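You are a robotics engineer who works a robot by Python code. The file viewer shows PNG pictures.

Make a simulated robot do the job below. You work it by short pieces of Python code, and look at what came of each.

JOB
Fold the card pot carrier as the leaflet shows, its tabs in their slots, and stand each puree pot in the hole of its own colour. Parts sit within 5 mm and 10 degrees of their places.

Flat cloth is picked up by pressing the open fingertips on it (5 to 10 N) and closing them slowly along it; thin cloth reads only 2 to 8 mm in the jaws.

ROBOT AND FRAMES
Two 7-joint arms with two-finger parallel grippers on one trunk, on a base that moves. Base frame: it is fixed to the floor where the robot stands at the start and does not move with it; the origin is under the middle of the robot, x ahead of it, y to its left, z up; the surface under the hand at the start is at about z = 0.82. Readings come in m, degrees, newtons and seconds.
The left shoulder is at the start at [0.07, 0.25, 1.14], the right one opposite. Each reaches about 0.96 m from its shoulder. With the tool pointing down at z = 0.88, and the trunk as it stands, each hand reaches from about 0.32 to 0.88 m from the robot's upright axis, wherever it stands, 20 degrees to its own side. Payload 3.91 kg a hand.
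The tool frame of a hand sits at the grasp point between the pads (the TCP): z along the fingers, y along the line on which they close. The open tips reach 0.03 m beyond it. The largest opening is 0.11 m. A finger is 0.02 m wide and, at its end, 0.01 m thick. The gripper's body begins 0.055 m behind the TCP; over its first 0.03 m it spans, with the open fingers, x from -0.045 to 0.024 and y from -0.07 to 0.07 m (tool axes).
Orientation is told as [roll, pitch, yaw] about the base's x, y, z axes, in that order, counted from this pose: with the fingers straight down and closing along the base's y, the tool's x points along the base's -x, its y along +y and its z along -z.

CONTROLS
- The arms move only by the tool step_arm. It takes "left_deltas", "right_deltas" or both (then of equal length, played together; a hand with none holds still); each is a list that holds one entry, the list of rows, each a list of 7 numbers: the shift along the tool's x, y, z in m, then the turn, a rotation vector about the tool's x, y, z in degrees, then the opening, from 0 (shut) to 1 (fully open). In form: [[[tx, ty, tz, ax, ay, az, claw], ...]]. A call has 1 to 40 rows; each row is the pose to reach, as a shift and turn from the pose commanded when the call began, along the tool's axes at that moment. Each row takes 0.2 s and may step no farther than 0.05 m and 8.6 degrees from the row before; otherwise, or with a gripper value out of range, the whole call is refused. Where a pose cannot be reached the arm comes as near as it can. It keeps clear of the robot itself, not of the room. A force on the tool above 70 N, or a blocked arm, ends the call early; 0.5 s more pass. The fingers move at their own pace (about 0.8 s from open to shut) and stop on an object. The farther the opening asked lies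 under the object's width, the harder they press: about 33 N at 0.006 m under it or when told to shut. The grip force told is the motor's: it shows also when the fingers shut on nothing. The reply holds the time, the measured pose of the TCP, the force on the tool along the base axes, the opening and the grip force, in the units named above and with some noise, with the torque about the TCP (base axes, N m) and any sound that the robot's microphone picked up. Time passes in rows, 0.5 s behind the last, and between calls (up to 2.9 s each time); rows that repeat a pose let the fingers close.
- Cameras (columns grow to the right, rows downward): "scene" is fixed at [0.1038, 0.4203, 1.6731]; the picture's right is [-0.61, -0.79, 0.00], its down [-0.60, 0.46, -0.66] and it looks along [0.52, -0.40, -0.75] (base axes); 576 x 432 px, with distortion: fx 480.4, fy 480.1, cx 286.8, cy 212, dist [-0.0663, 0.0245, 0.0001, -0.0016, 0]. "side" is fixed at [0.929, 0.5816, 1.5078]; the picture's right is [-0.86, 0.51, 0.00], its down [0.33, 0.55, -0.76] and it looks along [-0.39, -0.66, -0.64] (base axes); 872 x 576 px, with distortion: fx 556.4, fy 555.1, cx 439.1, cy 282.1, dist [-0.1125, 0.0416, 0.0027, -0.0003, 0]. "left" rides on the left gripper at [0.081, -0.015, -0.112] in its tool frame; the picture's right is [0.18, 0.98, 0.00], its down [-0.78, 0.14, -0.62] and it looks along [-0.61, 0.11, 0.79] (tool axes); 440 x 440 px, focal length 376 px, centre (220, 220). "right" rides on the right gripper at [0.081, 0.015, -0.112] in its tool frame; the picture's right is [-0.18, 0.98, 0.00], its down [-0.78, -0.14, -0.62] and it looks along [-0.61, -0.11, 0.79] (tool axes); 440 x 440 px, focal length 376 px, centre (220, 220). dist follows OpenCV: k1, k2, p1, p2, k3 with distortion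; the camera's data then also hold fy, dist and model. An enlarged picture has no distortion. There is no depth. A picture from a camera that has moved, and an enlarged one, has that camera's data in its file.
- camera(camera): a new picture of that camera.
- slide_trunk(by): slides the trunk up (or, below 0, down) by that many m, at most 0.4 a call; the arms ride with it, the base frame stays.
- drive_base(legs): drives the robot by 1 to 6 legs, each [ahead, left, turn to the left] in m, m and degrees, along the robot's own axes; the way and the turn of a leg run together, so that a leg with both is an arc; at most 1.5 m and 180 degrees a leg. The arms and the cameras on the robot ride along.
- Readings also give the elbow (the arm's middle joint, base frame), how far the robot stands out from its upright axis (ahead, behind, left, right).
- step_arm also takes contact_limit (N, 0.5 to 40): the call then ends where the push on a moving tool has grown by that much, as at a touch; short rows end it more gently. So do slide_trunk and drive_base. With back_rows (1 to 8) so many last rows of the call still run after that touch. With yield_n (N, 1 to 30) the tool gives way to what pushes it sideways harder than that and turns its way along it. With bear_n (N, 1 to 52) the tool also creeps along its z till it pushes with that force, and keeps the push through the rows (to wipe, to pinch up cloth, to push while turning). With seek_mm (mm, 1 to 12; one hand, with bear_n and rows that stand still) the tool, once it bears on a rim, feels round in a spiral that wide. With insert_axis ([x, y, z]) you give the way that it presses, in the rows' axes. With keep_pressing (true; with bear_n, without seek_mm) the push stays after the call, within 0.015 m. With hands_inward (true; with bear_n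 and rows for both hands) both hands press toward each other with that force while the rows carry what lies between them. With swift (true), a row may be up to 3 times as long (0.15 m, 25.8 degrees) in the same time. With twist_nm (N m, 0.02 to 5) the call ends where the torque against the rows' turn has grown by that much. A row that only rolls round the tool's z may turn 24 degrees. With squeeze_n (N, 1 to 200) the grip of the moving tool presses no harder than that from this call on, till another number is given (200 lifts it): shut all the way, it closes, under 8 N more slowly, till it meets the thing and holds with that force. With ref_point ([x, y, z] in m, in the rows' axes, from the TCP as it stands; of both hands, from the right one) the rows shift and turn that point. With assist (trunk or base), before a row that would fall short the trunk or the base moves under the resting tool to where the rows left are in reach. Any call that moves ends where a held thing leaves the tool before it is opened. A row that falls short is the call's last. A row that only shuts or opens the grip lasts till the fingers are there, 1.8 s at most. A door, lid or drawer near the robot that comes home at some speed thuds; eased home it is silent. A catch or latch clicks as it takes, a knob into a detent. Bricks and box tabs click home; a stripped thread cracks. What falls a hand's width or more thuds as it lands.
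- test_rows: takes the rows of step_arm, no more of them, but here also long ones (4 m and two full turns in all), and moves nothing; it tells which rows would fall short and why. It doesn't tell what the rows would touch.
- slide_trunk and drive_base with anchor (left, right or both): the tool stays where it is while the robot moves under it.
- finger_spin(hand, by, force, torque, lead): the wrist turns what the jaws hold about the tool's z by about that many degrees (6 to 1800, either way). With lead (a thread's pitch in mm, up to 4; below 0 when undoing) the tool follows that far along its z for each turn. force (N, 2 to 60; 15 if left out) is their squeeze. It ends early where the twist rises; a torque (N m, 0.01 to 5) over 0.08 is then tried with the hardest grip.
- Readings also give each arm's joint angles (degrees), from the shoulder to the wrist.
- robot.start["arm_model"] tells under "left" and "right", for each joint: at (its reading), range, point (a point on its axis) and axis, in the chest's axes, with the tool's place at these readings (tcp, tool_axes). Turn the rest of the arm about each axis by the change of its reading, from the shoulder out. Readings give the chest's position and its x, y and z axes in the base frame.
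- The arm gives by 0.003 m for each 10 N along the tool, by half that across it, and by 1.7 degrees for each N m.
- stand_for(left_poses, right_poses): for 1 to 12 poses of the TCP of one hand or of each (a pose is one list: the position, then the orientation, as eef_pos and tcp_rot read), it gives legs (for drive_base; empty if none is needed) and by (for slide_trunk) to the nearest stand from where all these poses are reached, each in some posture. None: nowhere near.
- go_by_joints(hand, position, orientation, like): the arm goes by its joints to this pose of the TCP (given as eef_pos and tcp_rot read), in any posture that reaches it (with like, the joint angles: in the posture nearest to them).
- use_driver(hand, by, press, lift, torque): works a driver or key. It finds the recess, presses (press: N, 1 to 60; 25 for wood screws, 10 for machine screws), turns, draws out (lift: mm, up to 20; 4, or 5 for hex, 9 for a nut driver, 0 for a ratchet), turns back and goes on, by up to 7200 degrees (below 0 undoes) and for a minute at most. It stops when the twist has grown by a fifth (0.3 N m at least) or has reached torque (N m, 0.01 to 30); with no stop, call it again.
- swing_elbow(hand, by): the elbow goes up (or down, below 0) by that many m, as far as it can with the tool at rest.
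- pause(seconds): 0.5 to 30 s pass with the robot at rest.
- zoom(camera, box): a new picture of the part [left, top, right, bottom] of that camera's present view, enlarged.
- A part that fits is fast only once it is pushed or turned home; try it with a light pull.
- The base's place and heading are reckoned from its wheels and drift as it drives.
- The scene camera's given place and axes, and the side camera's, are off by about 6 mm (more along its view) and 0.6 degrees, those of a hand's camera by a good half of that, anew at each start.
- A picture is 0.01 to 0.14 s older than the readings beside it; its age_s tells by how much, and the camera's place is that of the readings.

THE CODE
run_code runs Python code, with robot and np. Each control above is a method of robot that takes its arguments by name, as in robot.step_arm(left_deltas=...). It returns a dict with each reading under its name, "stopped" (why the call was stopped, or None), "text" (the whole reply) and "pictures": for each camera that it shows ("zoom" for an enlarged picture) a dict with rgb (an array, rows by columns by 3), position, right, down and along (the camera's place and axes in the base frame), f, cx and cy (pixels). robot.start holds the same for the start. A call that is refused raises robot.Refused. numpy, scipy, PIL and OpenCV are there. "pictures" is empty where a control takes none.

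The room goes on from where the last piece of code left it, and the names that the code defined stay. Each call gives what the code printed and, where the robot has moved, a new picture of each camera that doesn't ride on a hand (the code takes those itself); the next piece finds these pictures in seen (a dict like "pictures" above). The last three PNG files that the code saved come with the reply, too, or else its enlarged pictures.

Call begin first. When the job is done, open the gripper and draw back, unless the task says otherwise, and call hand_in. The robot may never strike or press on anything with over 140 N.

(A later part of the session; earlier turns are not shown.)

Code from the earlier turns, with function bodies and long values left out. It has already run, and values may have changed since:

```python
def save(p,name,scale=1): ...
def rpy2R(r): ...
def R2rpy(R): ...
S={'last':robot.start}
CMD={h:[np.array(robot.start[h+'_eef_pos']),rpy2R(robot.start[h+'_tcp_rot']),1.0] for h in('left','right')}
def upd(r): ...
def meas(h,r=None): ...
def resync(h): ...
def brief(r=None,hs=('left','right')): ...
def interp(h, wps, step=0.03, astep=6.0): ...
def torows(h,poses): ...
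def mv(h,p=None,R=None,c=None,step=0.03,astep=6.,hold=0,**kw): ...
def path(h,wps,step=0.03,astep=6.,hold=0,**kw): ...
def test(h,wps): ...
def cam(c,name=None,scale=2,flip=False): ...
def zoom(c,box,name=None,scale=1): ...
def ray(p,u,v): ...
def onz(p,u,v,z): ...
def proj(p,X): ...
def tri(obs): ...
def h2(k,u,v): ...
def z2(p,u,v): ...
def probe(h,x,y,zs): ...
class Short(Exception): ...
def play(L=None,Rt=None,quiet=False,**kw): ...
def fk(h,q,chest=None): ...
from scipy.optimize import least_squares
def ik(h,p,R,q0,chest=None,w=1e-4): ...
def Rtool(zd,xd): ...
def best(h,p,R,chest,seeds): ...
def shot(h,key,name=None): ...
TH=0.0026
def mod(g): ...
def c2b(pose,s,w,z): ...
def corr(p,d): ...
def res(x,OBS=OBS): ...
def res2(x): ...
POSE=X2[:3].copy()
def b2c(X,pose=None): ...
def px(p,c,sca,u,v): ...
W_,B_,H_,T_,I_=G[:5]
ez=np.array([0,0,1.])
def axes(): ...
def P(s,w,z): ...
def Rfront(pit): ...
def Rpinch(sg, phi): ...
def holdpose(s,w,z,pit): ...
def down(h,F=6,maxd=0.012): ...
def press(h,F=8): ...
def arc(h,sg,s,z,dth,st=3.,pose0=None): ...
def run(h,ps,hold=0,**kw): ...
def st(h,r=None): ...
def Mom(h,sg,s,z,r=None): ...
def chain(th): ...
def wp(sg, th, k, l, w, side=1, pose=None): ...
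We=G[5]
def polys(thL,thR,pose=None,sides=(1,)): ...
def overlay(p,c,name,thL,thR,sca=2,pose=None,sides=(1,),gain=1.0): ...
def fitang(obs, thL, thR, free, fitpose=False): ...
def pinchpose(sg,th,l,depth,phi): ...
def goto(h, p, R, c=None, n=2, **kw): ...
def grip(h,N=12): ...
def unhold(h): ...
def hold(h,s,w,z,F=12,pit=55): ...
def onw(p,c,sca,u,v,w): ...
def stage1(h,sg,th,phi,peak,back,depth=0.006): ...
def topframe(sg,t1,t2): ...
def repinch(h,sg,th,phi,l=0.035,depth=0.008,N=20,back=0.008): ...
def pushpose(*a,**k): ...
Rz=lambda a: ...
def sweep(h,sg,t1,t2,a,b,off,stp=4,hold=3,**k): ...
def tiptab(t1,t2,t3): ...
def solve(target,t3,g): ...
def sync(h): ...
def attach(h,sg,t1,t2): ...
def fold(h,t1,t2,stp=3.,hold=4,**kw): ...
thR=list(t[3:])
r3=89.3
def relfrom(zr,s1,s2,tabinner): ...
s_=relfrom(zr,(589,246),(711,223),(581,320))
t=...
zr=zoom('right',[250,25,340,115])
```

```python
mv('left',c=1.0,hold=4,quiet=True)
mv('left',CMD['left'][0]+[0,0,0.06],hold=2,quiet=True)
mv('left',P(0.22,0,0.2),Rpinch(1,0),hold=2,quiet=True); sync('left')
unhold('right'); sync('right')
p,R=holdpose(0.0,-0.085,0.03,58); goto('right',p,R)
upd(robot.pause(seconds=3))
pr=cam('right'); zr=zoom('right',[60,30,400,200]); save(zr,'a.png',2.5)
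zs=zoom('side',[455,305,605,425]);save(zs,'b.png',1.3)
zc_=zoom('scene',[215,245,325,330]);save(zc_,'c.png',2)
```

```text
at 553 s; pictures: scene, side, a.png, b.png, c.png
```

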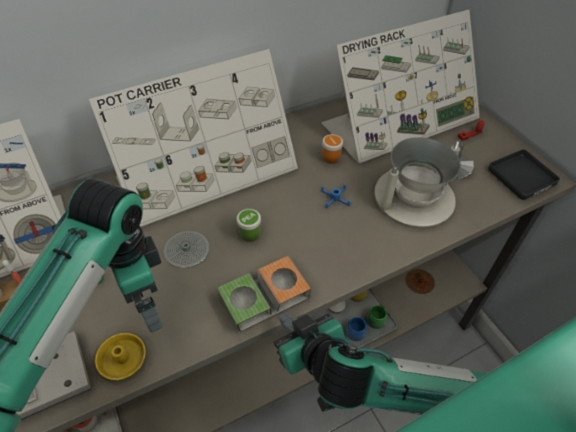

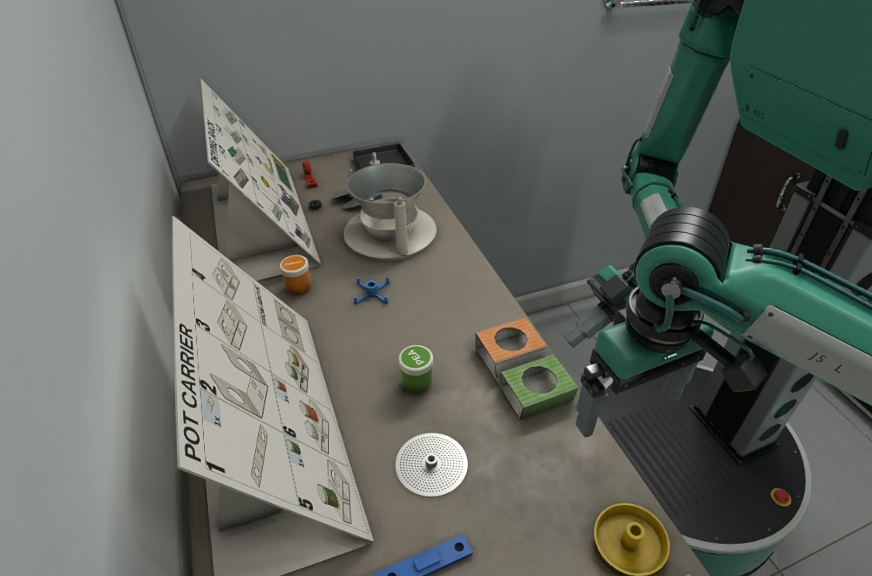

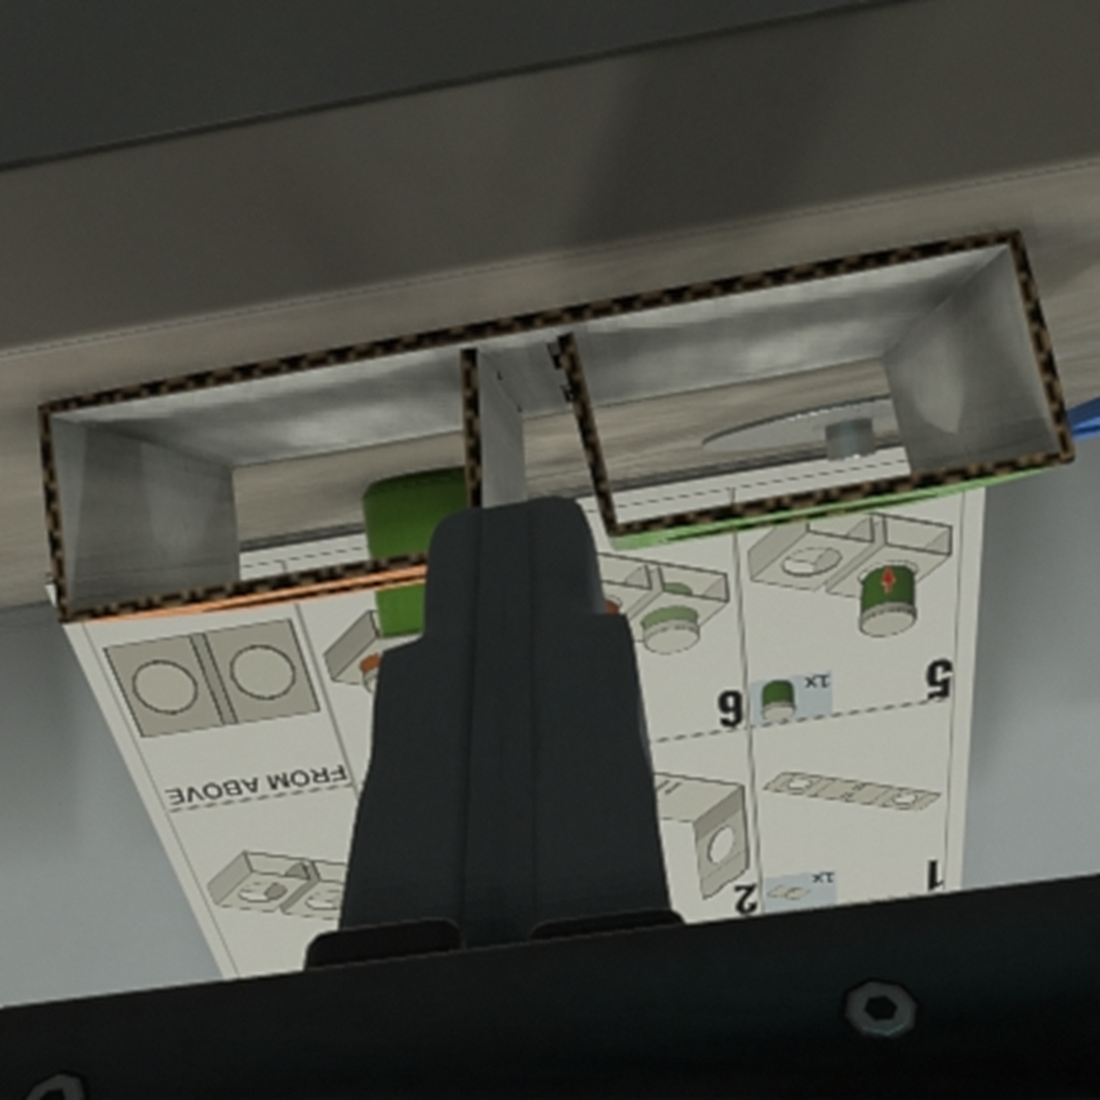

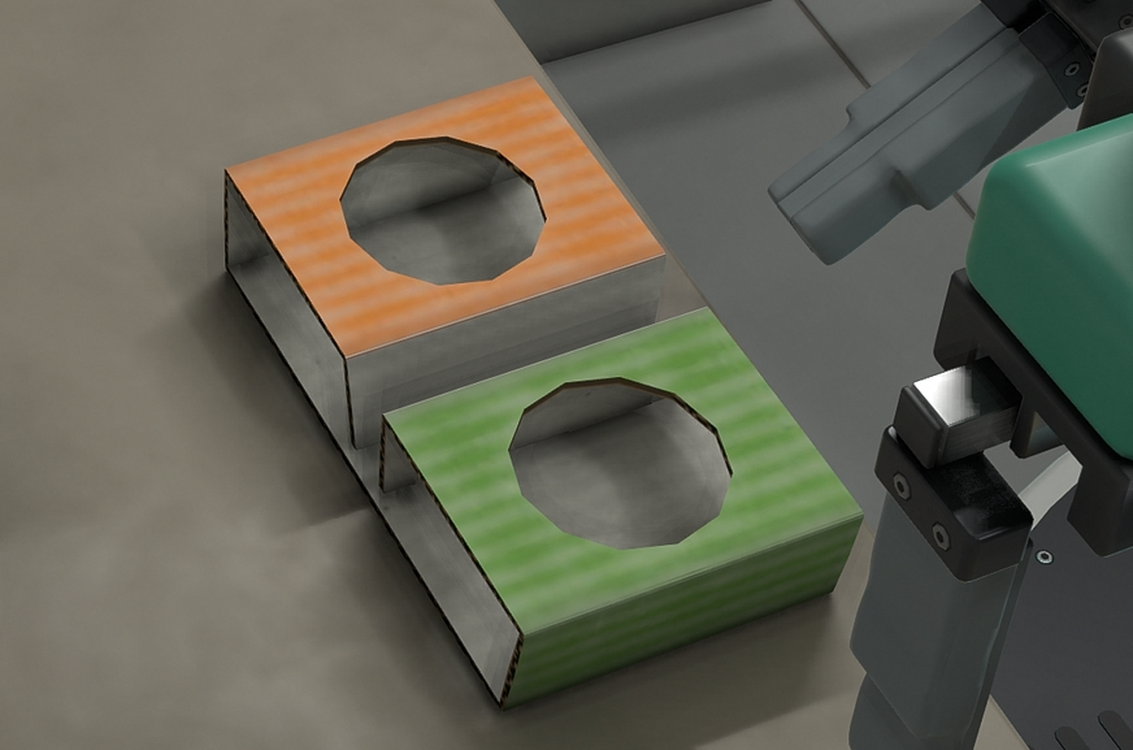

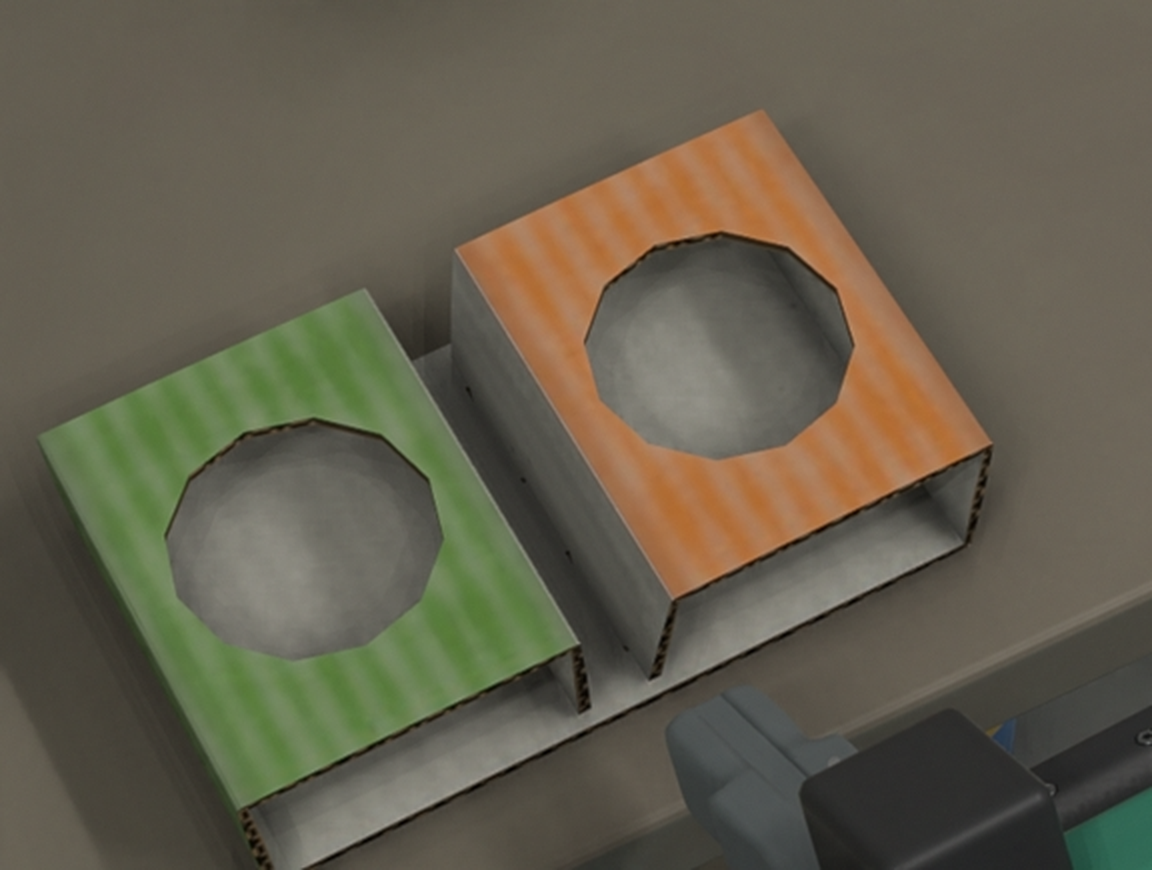

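```python
Q={n:onw(zr,'right',2.5,*uv,w) for n,uv,w in[('R1',(45,411),-W_/2),('R2',(69,614),-W_/2),('L1',(1013,237),-W_/2),('L2',(1066,455),-W_/2),('L3',(614,530),-W_/2),('L4',(566,336),-We/2),('R4',(469,350),-We/2),('R35',(475,500),-0.0452)]}
for k,v in Q.items(): print(k,v)
ang=lambda a,b: np.degrees(np.arctan2((Q[b]-Q[a])[2],(Q[b]-Q[a])[0]))
print(ang('R1','L1'),ang('R1','R2'),ang('L1','L2'),ang('L3','L2'),ang('L4','L3'),ang('R4','R35'))
obs=[(zs,'side',1.3,(226,170),(-1,1,0,W_/2,-1)),(zs,'side',1.3,(532,75),(-1,1,0,-W_/2,-1)),(zs,'side',1.3,(346,357),(-1,1,T_,W_/2,-1)),(zs,'side',1.3,(664,252),(-1,1,T_,-W_/2,-1)),(zs,'side',1.3,(355,449),(-1,2,I_,We/2,-1)),
(zs,'side',1.3,(385,415),(1,1,T_,W_/2,-1)),(zs,'side',1.3,(707,308),(1,1,T_,-W_/2,-1)),(zs,'side',1.3,(522,632),(1,1,0,W_/2,-1)),(zs,'side',1.3,(862,512),(1,1,0,-W_/2,-1)),(zs,'side',1.3,(506,705),(1,0,0,W_/2,-1)),(zs,'side',1.3,(832,589),(1,0,0,-W_/2,-1)),(zs,'side',1.3,(385,492),(1,2,I_,We/2,1)),
(zc_,'scene',2,(763,110),(-1,1,0,W_/2,-1)),(zc_,'scene',2,(991,443),(-1,1,0,-W_/2,-1)),(zc_,'scene',2,(457,248),(-1,1,T_,W_/2,-1)),(zc_,'scene',2,(674,599),(-1,1,T_,-W_/2,-1)),(zc_,'scene',2,(365,289),(1,1,T_,W_/2,-1)),(zc_,'scene',2,(577,644),(1,1,T_,-W_/2,-1)),(zc_,'scene',2,(39,438),(1,1,0,W_/2,-1)),(zc_,'scene',2,(971,541),(-1,0,0,-W_/2,-1)),(zc_,'scene',2,(649,680),(-1,2,I_,-We/2,-1))]
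t,po=fitang(obs,[88,92,88],thR,[0,1,2,3,4,5],True); POSE[:]=po; thL=list(t[:3]); thR=list(t[3:])
zp1=zoom('side',[390,335,445,400],'a.png'); zp2=zoom('side',[268,245,323,303],'b.png'); zp3=zoom('scene',[225,125,355,245],'c.png',2)
```

```text
R1 [-0.0753 -0.0456  0.0018]
R2 [-0.0776 -0.0456  0.0346]
L1 [ 0.0773 -0.0456  0.0014]
L2 [ 0.0815 -0.0456  0.0344]
L3 [ 0.0127 -0.0456  0.0349]
L4 [ 0.0096 -0.0429  0.0038]
R4 [-0.0059 -0.0429  0.0034]
R35 [-0.0083 -0.0452  0.0269]
-0.15489389198674147 94.00431218836172 82.80881283268204 -0.4647201610046434 84.24277400971322 95.8706685944699
angles [82.5 97.2 83.8 86.4 94.2 84. ] pose [ 0.5293  0.1442 -8.3495] res [ 2.2 -0.1  1.5  2.3  0.3 -1.   1.   0.8  1.1  2.6  1.4  0.9  2.9  0.9  2.2 -0.4  0.7 -0.7 -1.7  7.   1.5  3.8 -1.7  1.  -2.6  0.  -1.9 -0.1  2.8
 -0.6  3.  -3.1 -2.6 -0.3 -1.1 -1.6  3.9 -4.5  6.9 -2.6  2.5  1.5]
at 553 s; pictures: a.png, b.png, c.png
```

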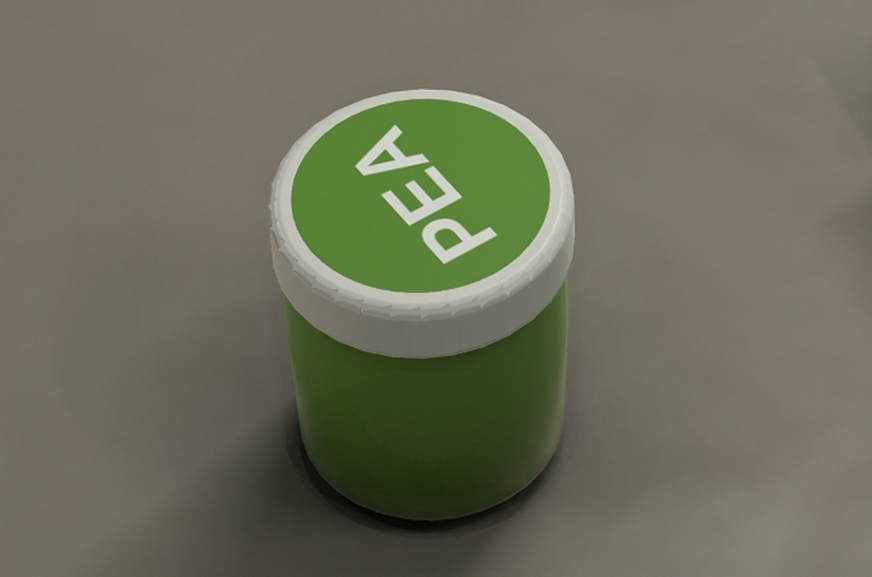

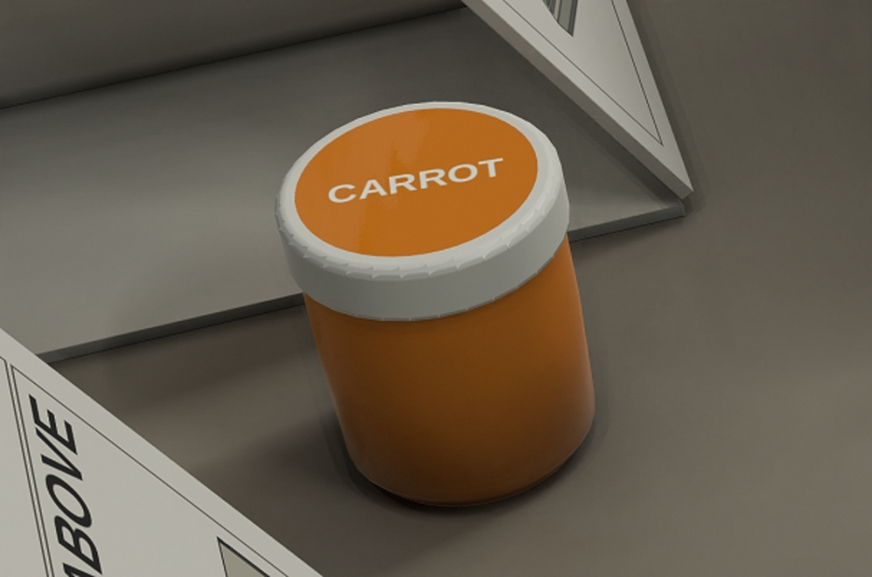

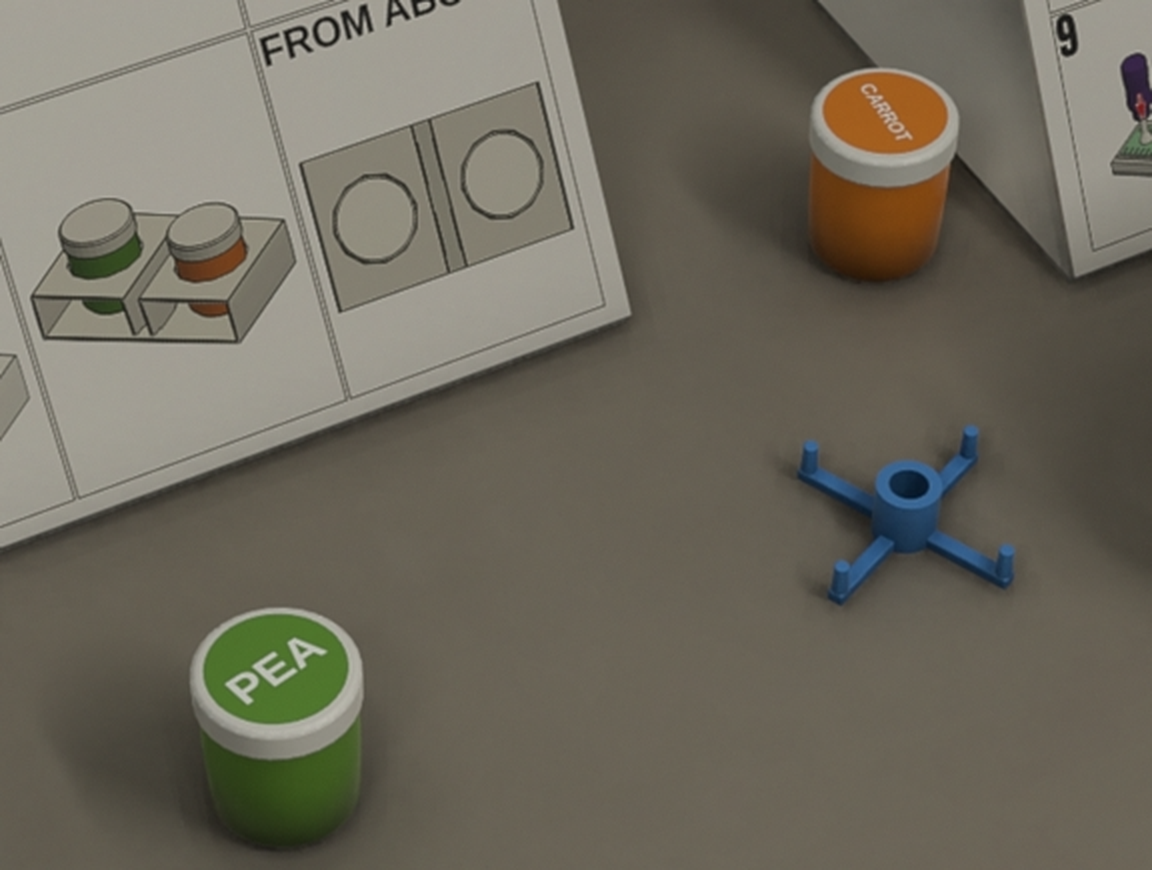

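```python
es,ew=axes()
def wallpose(sg,o,z=0.028,phi=-28):
    R=Rpinch(sg,phi); return P(sg*o,0,z)-R@np.array([-0.0098,0,0.0295]),R
mv('right',P(-0.14,-0.14,0.14),Rfront(45),quiet=True)
mv('right',P(-0.16,-0.02,0.16),Rpinch(-1,-20),quiet=True); sync('right'); print(S['last']['right_joint angles'],S['last']['right_elbow'])
for h,sg in(('left',1),('right',-1)):
    p,R=wallpose(sg,0.088); mv(h,p+[0,0,0.05],R,0.0,quiet=True); sync(h); goto(h,p,R)
def both(dl,dr,hold=4):
    L=interp('left',[(CMD['left'][0]-dl*es,None,None)],0.001);Rr=interp('right',[(CMD['right'][0]+dr*es,None,None)],0.001)
    n=max(len(L),len(Rr))+hold
    r=play(L+[L[-1]]*(n-len(L)),Rr+[Rr[-1]]*(n-len(Rr)),quiet=True)
    out=[]
    for h in('left','right'):
        p,R=meas(h); out+=[round(b2c(p+R@np.array([-0.0098,0,0.0295]))[0]*1000,1),round(np.array(r.get(h+'_mean force',r[h+'_contact_force']))@es,1)]
    print('sL,FL,sR,FR',*out); return out
both(0.004,0.006)
for i in range(6):
    o=both(0.001,0.001)
    if o[1]>3: break
zs=zoom('side',[455,305,605,425]);save(zs,'b.png',1.3)
zc_=zoom('scene',[215,250,325,335]);save(zc_,'c.png',2)
```

```text
[43.4, 35.7, -49.2, 102.5, 68.7, -89.3, -40.8] [0.1826, -0.289, 1.0802]
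sL,FL,sR,FR 84.1 -0.3 -83.2 0.1
sL,FL,sR,FR 83.8 -0.0 -81.7 0.1
sL,FL,sR,FR 82.9 0.7 -80.8 -0.6
sL,FL,sR,FR 81.5 1.3 -79.9 -0.9
sL,FL,sR,FR 81.0 1.0 -78.8 -0.7
sL,FL,sR,FR 79.9 0.1 -79.1 -0.2
sL,FL,sR,FR 79.4 1.3 -76.9 -1.4
at 580 s; pictures: scene, side, b.png, c.png
```

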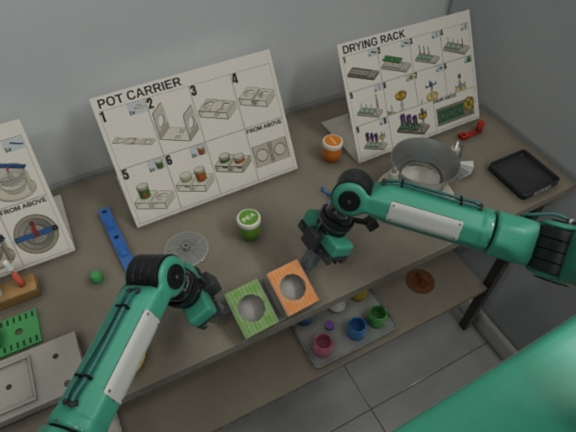

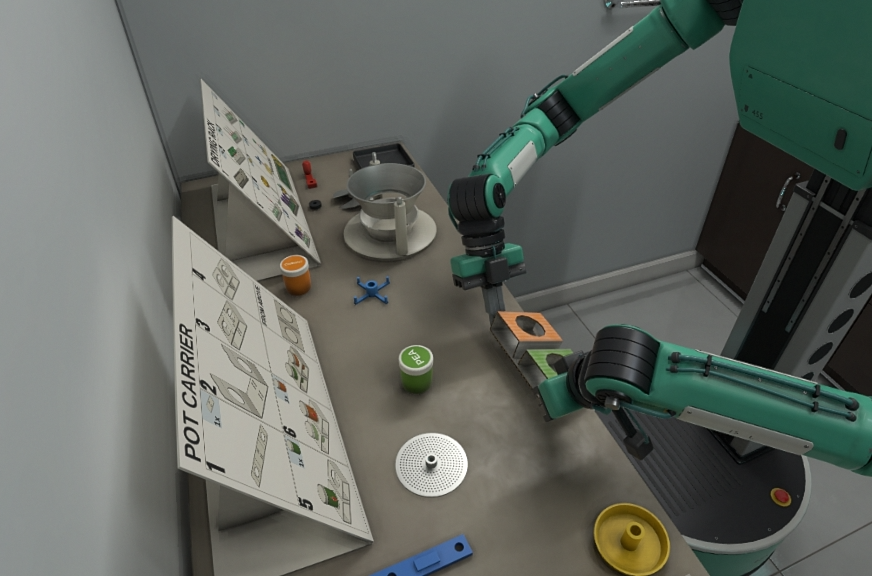

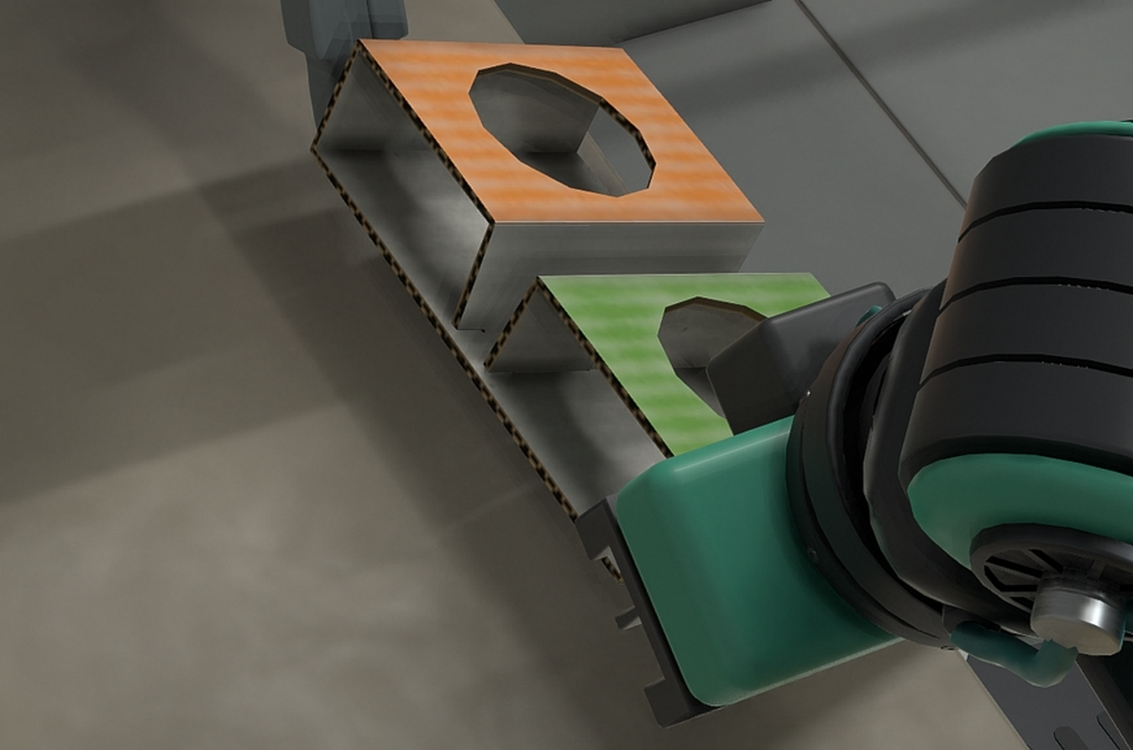

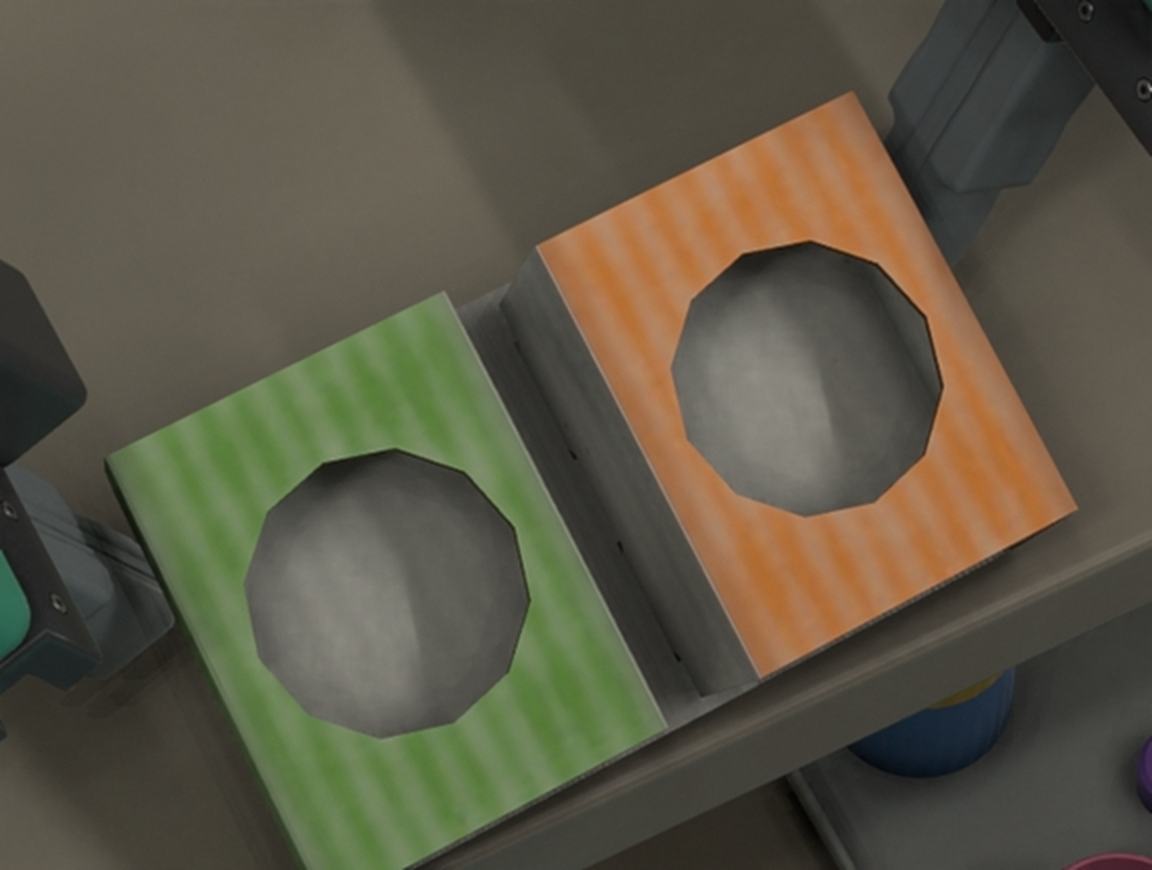

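```python
for uv,uv2 in[((360,39),(853,91)),((623,48),(1077,509)),((494,222),(538,245)),((764,222),(761,677))]:
    X,e=tri([px(zs,'side',1.3,*uv),px(zc_,'scene',2,*uv2)]);print(b2c(X),e)
for i in range(5):
    both(-0.001,-0.001,hold=2)
zs=zoom('side',[455,295,605,415]);save(zs,'a.png',1.0)
for i in range(5):
    both(-0.001,-0.001,hold=2)
zs=zoom('side',[455,295,605,415]);save(zs,'b.png',1.3)
zc_=zoom('scene',[215,250,325,335]);save(zc_,'c.png',2)
```

```text
[-0.0793  0.009   0.07  ] [np.float64(0.00018849818831000425), np.float64(0.0001884981883099843)]
[-0.0814 -0.0752  0.0341] [np.float64(0.00023047318861244237), np.float64(0.0002304731886124576)]
[-0.0088  0.0076  0.0689] [np.float64(0.00028641528931235954), np.float64(0.00028641528931237347)]
[-0.011  -0.0766  0.0328] [np.float64(0.0002728526203393762), np.float64(0.0002728526203393888)]
sL,FL,sR,FR 79.4 0.4 -78.6 -0.1
sL,FL,sR,FR 80.1 0.4 -77.7 -0.6
sL,FL,sR,FR 80.5 0.2 -80.4 -0.2
sL,FL,sR,FR 82.1 0.5 -80.7 0.1
sL,FL,sR,FR 82.9 0.1 -82.3 0.4
sL,FL,sR,FR 84.1 0.4 -83.1 0.1
sL,FL,sR,FR 84.0 -0.2 -83.0 -0.0
sL,FL,sR,FR 85.8 0.2 -85.0 0.2
sL,FL,sR,FR 86.4 -0.1 -86.8 0.2
sL,FL,sR,FR 87.7 0.2 -86.5 0.1
at 588 s; pictures: scene, side, a.png, b.png, c.png
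```

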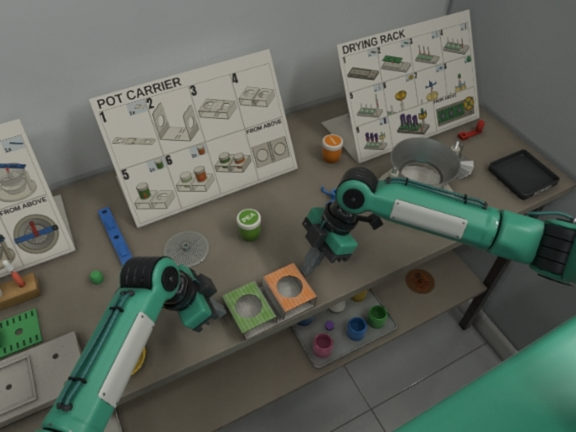

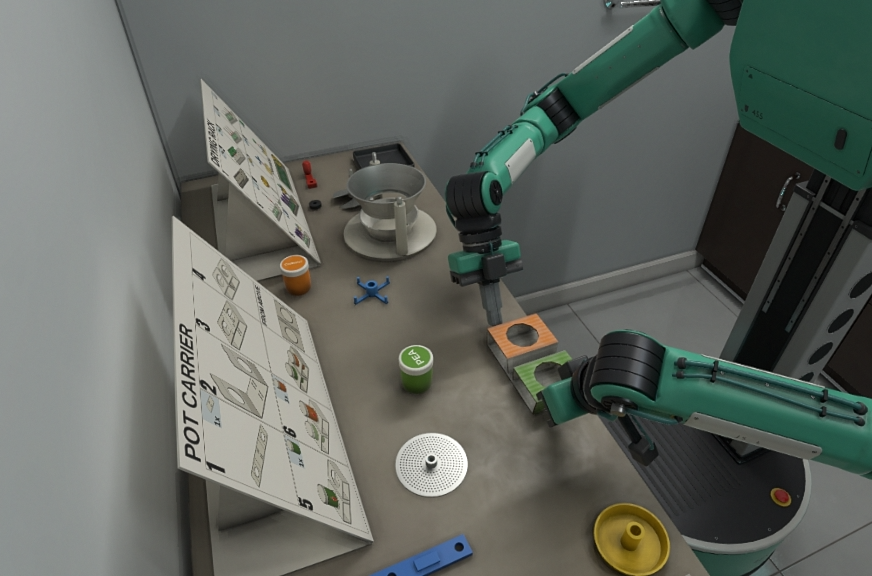

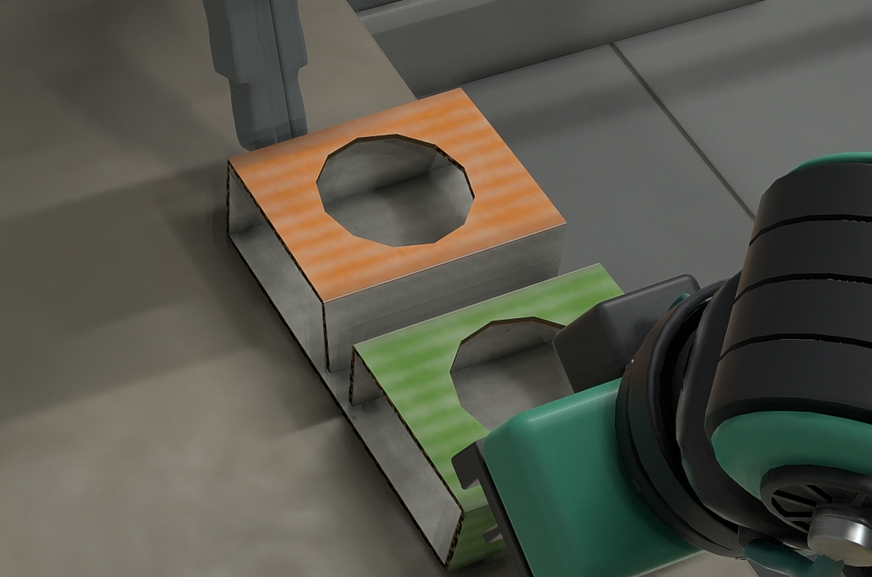

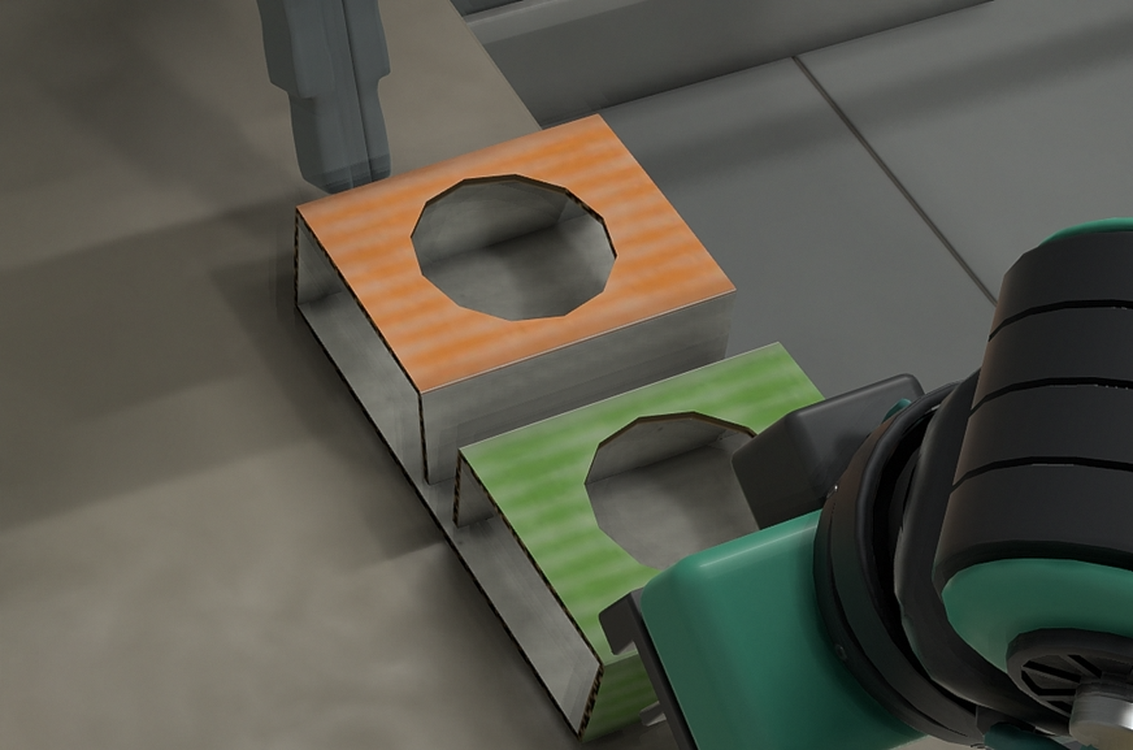

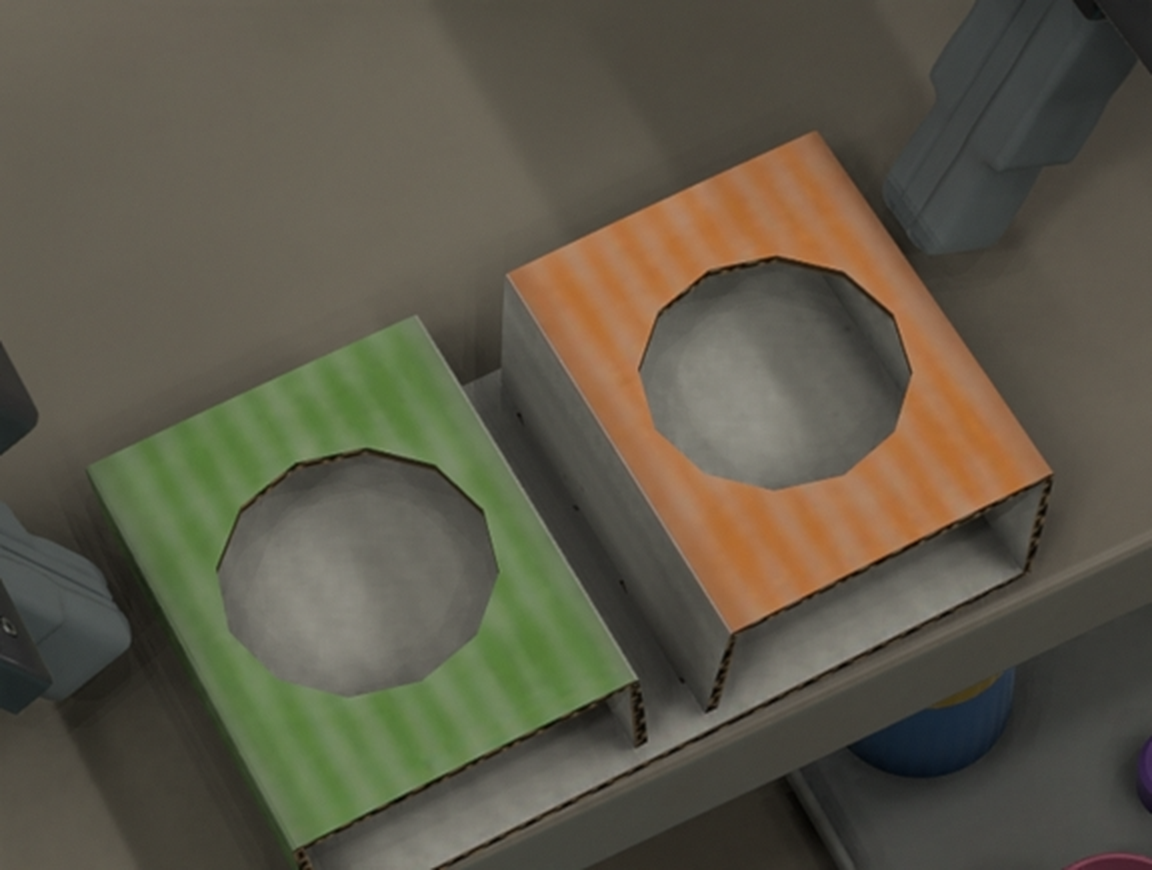

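```python
obs=[(zs,'side',1.3,(297,207),(-1,1,0,W_/2,-1)),(zs,'side',1.3,(598,114),(-1,1,0,-W_/2,-1)),(zs,'side',1.3,(422,393),(-1,1,T_,W_/2,-1)),(zs,'side',1.3,(735,288),(-1,1,T_,-W_/2,-1)),(zs,'side',1.3,(429,484),(-1,2,I_,We/2,-1)),
(zs,'side',1.3,(461,449),(1,1,T_,W_/2,-1)),(zs,'side',1.3,(779,343),(1,1,T_,-W_/2,-1)),(zs,'side',1.3,(602,663),(1,1,0,W_/2,-1)),(zs,'side',1.3,(584,737),(1,0,0,W_/2,-1)),(zs,'side',1.3,(459,526),(1,2,I_,We/2,1)),
(zc_,'scene',2,(815,130),(-1,1,0,W_/2,-1)),(zc_,'scene',2,(1052,474),(-1,1,0,-W_/2,-1)),(zc_,'scene',2,(508,273),(-1,1,T_,W_/2,-1)),(zc_,'scene',2,(733,632),(-1,1,T_,-W_/2,-1)),(zc_,'scene',2,(415,316),(1,1,T_,W_/2,-1)),(zc_,'scene',2,(636,679),(1,1,T_,-W_/2,-1)),(zc_,'scene',2,(87,468),(1,1,0,W_/2,-1)),(zc_,'scene',2,(1029,570),(-1,0,0,-W_/2,-1)),(zc_,'scene',2,(705,711),(-1,2,I_,-We/2,-1))]
OLD=POSE.copy()
t,po=fitang(obs,thL,thR,[0,1,2,3,4,5],True); print(b2c(np.r_[po[:2],0])); POSE[:]=po; thL=list(t[:3]); thR=list(t[3:])
for h,sg,th in(('left',1,thL),('right',-1,thR)):
    mv(h,CMD[h][0]+sg*0.01*es+[0,0,0.055],quiet=True)
    p,R=pinchpose(sg,th,0.024,0.010,-30)
    mv(h,p+[0,0,0.05],R,1.0,quiet=True); sync(h); goto(h,p,R); st(h)
pl=cam('left');overlay(pl,'left','a.png',thL,thR,sides=(-1,))
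pr=cam('right');overlay(pr,'right','b.png',thL,thR,sides=(-1,))
```

```text
angles [83.5 96.2 83.5 85.6 94.8 84.3] pose [ 0.5082  0.147  -8.2145] res [ 2.1  1.1  2.6  2.1 -0.7 -2.   0.8  0.5  0.4  2.6  1.6  1.1  2.5  1.   2.8 -0.5 -0.2  8.4 -2.   1.2 -1.3  1.7 -2.8 -1.7  3.  -0.8  2.  -2.8 -1.6
 -0.9 -2.2 -1.6  4.5 -3.8  5.3 -2.2  2.7  2.6]
[-0.0003 -0.0214 -0.8204]
left tip [0.0522 0.0004 0.0258] cmdtip [ 0.0513 -0.0006  0.0264] F(s,w,z) [ 0.5  0.3 -0.1] Tw 0.021 w 0.11 g 0.1 | other F [0.4, 1.0, 0.0]
right tip [-0.0505  0.0013  0.0255] cmdtip [-0.0509  0.0016  0.0266] F(s,w,z) [1.  0.2 0. ] Tw 0.001 w 0.11 g 0.1 | other F [-0.2, 0.2, 0.3]
at 598 s; pictures: scene, side, a.png, b.png
```

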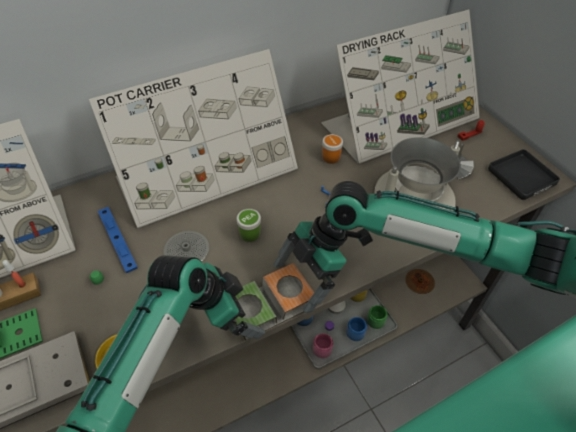

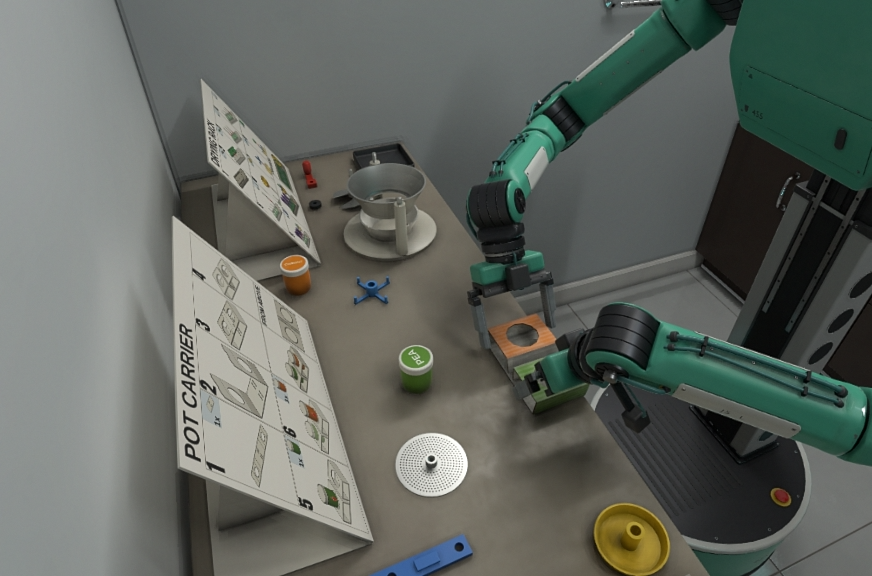

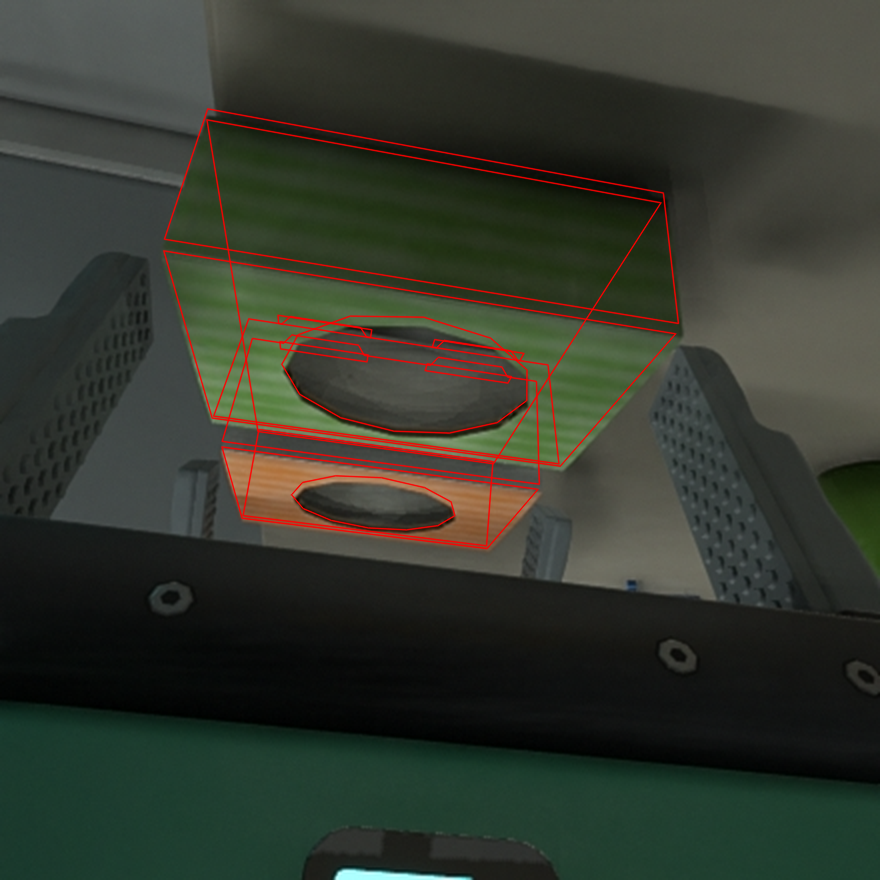

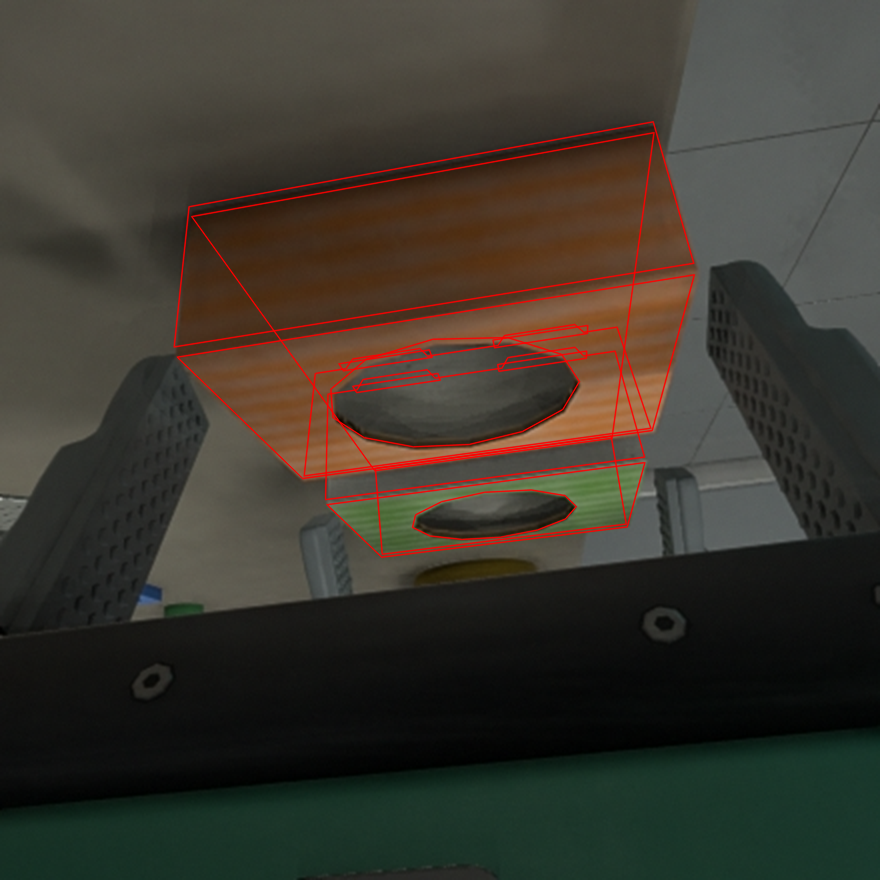

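```python
es,ew=axes()
grip('left',20);grip('right',20)
L=interp('left',[(CMD['left'][0]+0.03*ew,None,None)],0.003);Rr=interp('right',[(CMD['right'][0]+0.03*ew,None,None)],0.003)
play(L+[L[-1]]*3,Rr+[Rr[-1]]*3)
POSE[:2]+=0.03*ew[:2]
def both(dl,dr,hold=4,dz=0):
    L=interp('left',[(CMD['left'][0]-dl*es+dz*ez,None,None)],0.001);Rr=interp('right',[(CMD['right'][0]+dr*es+dz*ez,None,None)],0.001)
    n=max(len(L),len(Rr))+hold
    r=play(L+[L[-1]]*(n-len(L)),Rr+[Rr[-1]]*(n-len(Rr)),quiet=True)
    out=[]
    for h in('left','right'):
        p,R=meas(h); F=np.array(r.get(h+'_mean force',r[h+'_contact_force'])); out+=[round(b2c(p+R@np.array([0,0,0.02]))[0]*1000,1),round(F@es,1),round(F[2],1)]
    print('sL,FL,Fz,sR,FR,Fz',*out); return out
both(0,0)
z0=zoom('scene',[235,262,305,315]);save(z0,'a.png',1.5)
for i in range(6):
    o=both(0.001,0.001)
    if o[1]>4.5: break
z1=zoom('scene',[235,262,305,315]);save(z1,'b.png',1.5)
zs=zoom('side',[450,310,570,400]);save(zs,'c.png',1.3)
```

```text
left tip [0.0514 0.0009 0.0274] cmdtip [ 0.0513 -0.0006  0.0264] F(s,w,z) [-1.2 -0.6 -0.5] Tw 0.001 w 0.0907 g 19.4 | other F [0.9, 0.2, -0.3]
right tip [-0.0506  0.0008  0.025 ] cmdtip [-0.0509  0.0016  0.0266] F(s,w,z) [ 0.9 -0.6 -0.6] Tw 0.003 w 0.0909 g 19.8 | other F [0.5, 0.2, 1.0]
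left t 606.4 p [0.5463, 0.2089, 0.8733] rot [0.1, -30.0, -97.8] F [3.5, 1.3, 2.0] T [0.0, -0.02, 0.27] w 0.0907 g 19.8
right t 606.4 p [0.5294, 0.0775, 0.8715] rot [0.1, -30.0, 82.0] F [-4.6, -1.7, 0.1] T [-0.01, -0.05, 0.16] w 0.0909 g 19.1
sL,FL,Fz,sR,FR,Fz 56.7 1.5 2.0 -55.7 -1.7 -0.1
sL,FL,Fz,sR,FR,Fz 56.7 2.9 2.0 -55.6 -3.7 0.3
sL,FL,Fz,sR,FR,Fz 57.1 5.3 2.0 -55.2 -6.4 0.5
at 610 s; pictures: scene, side, a.png, b.png, c.png
```

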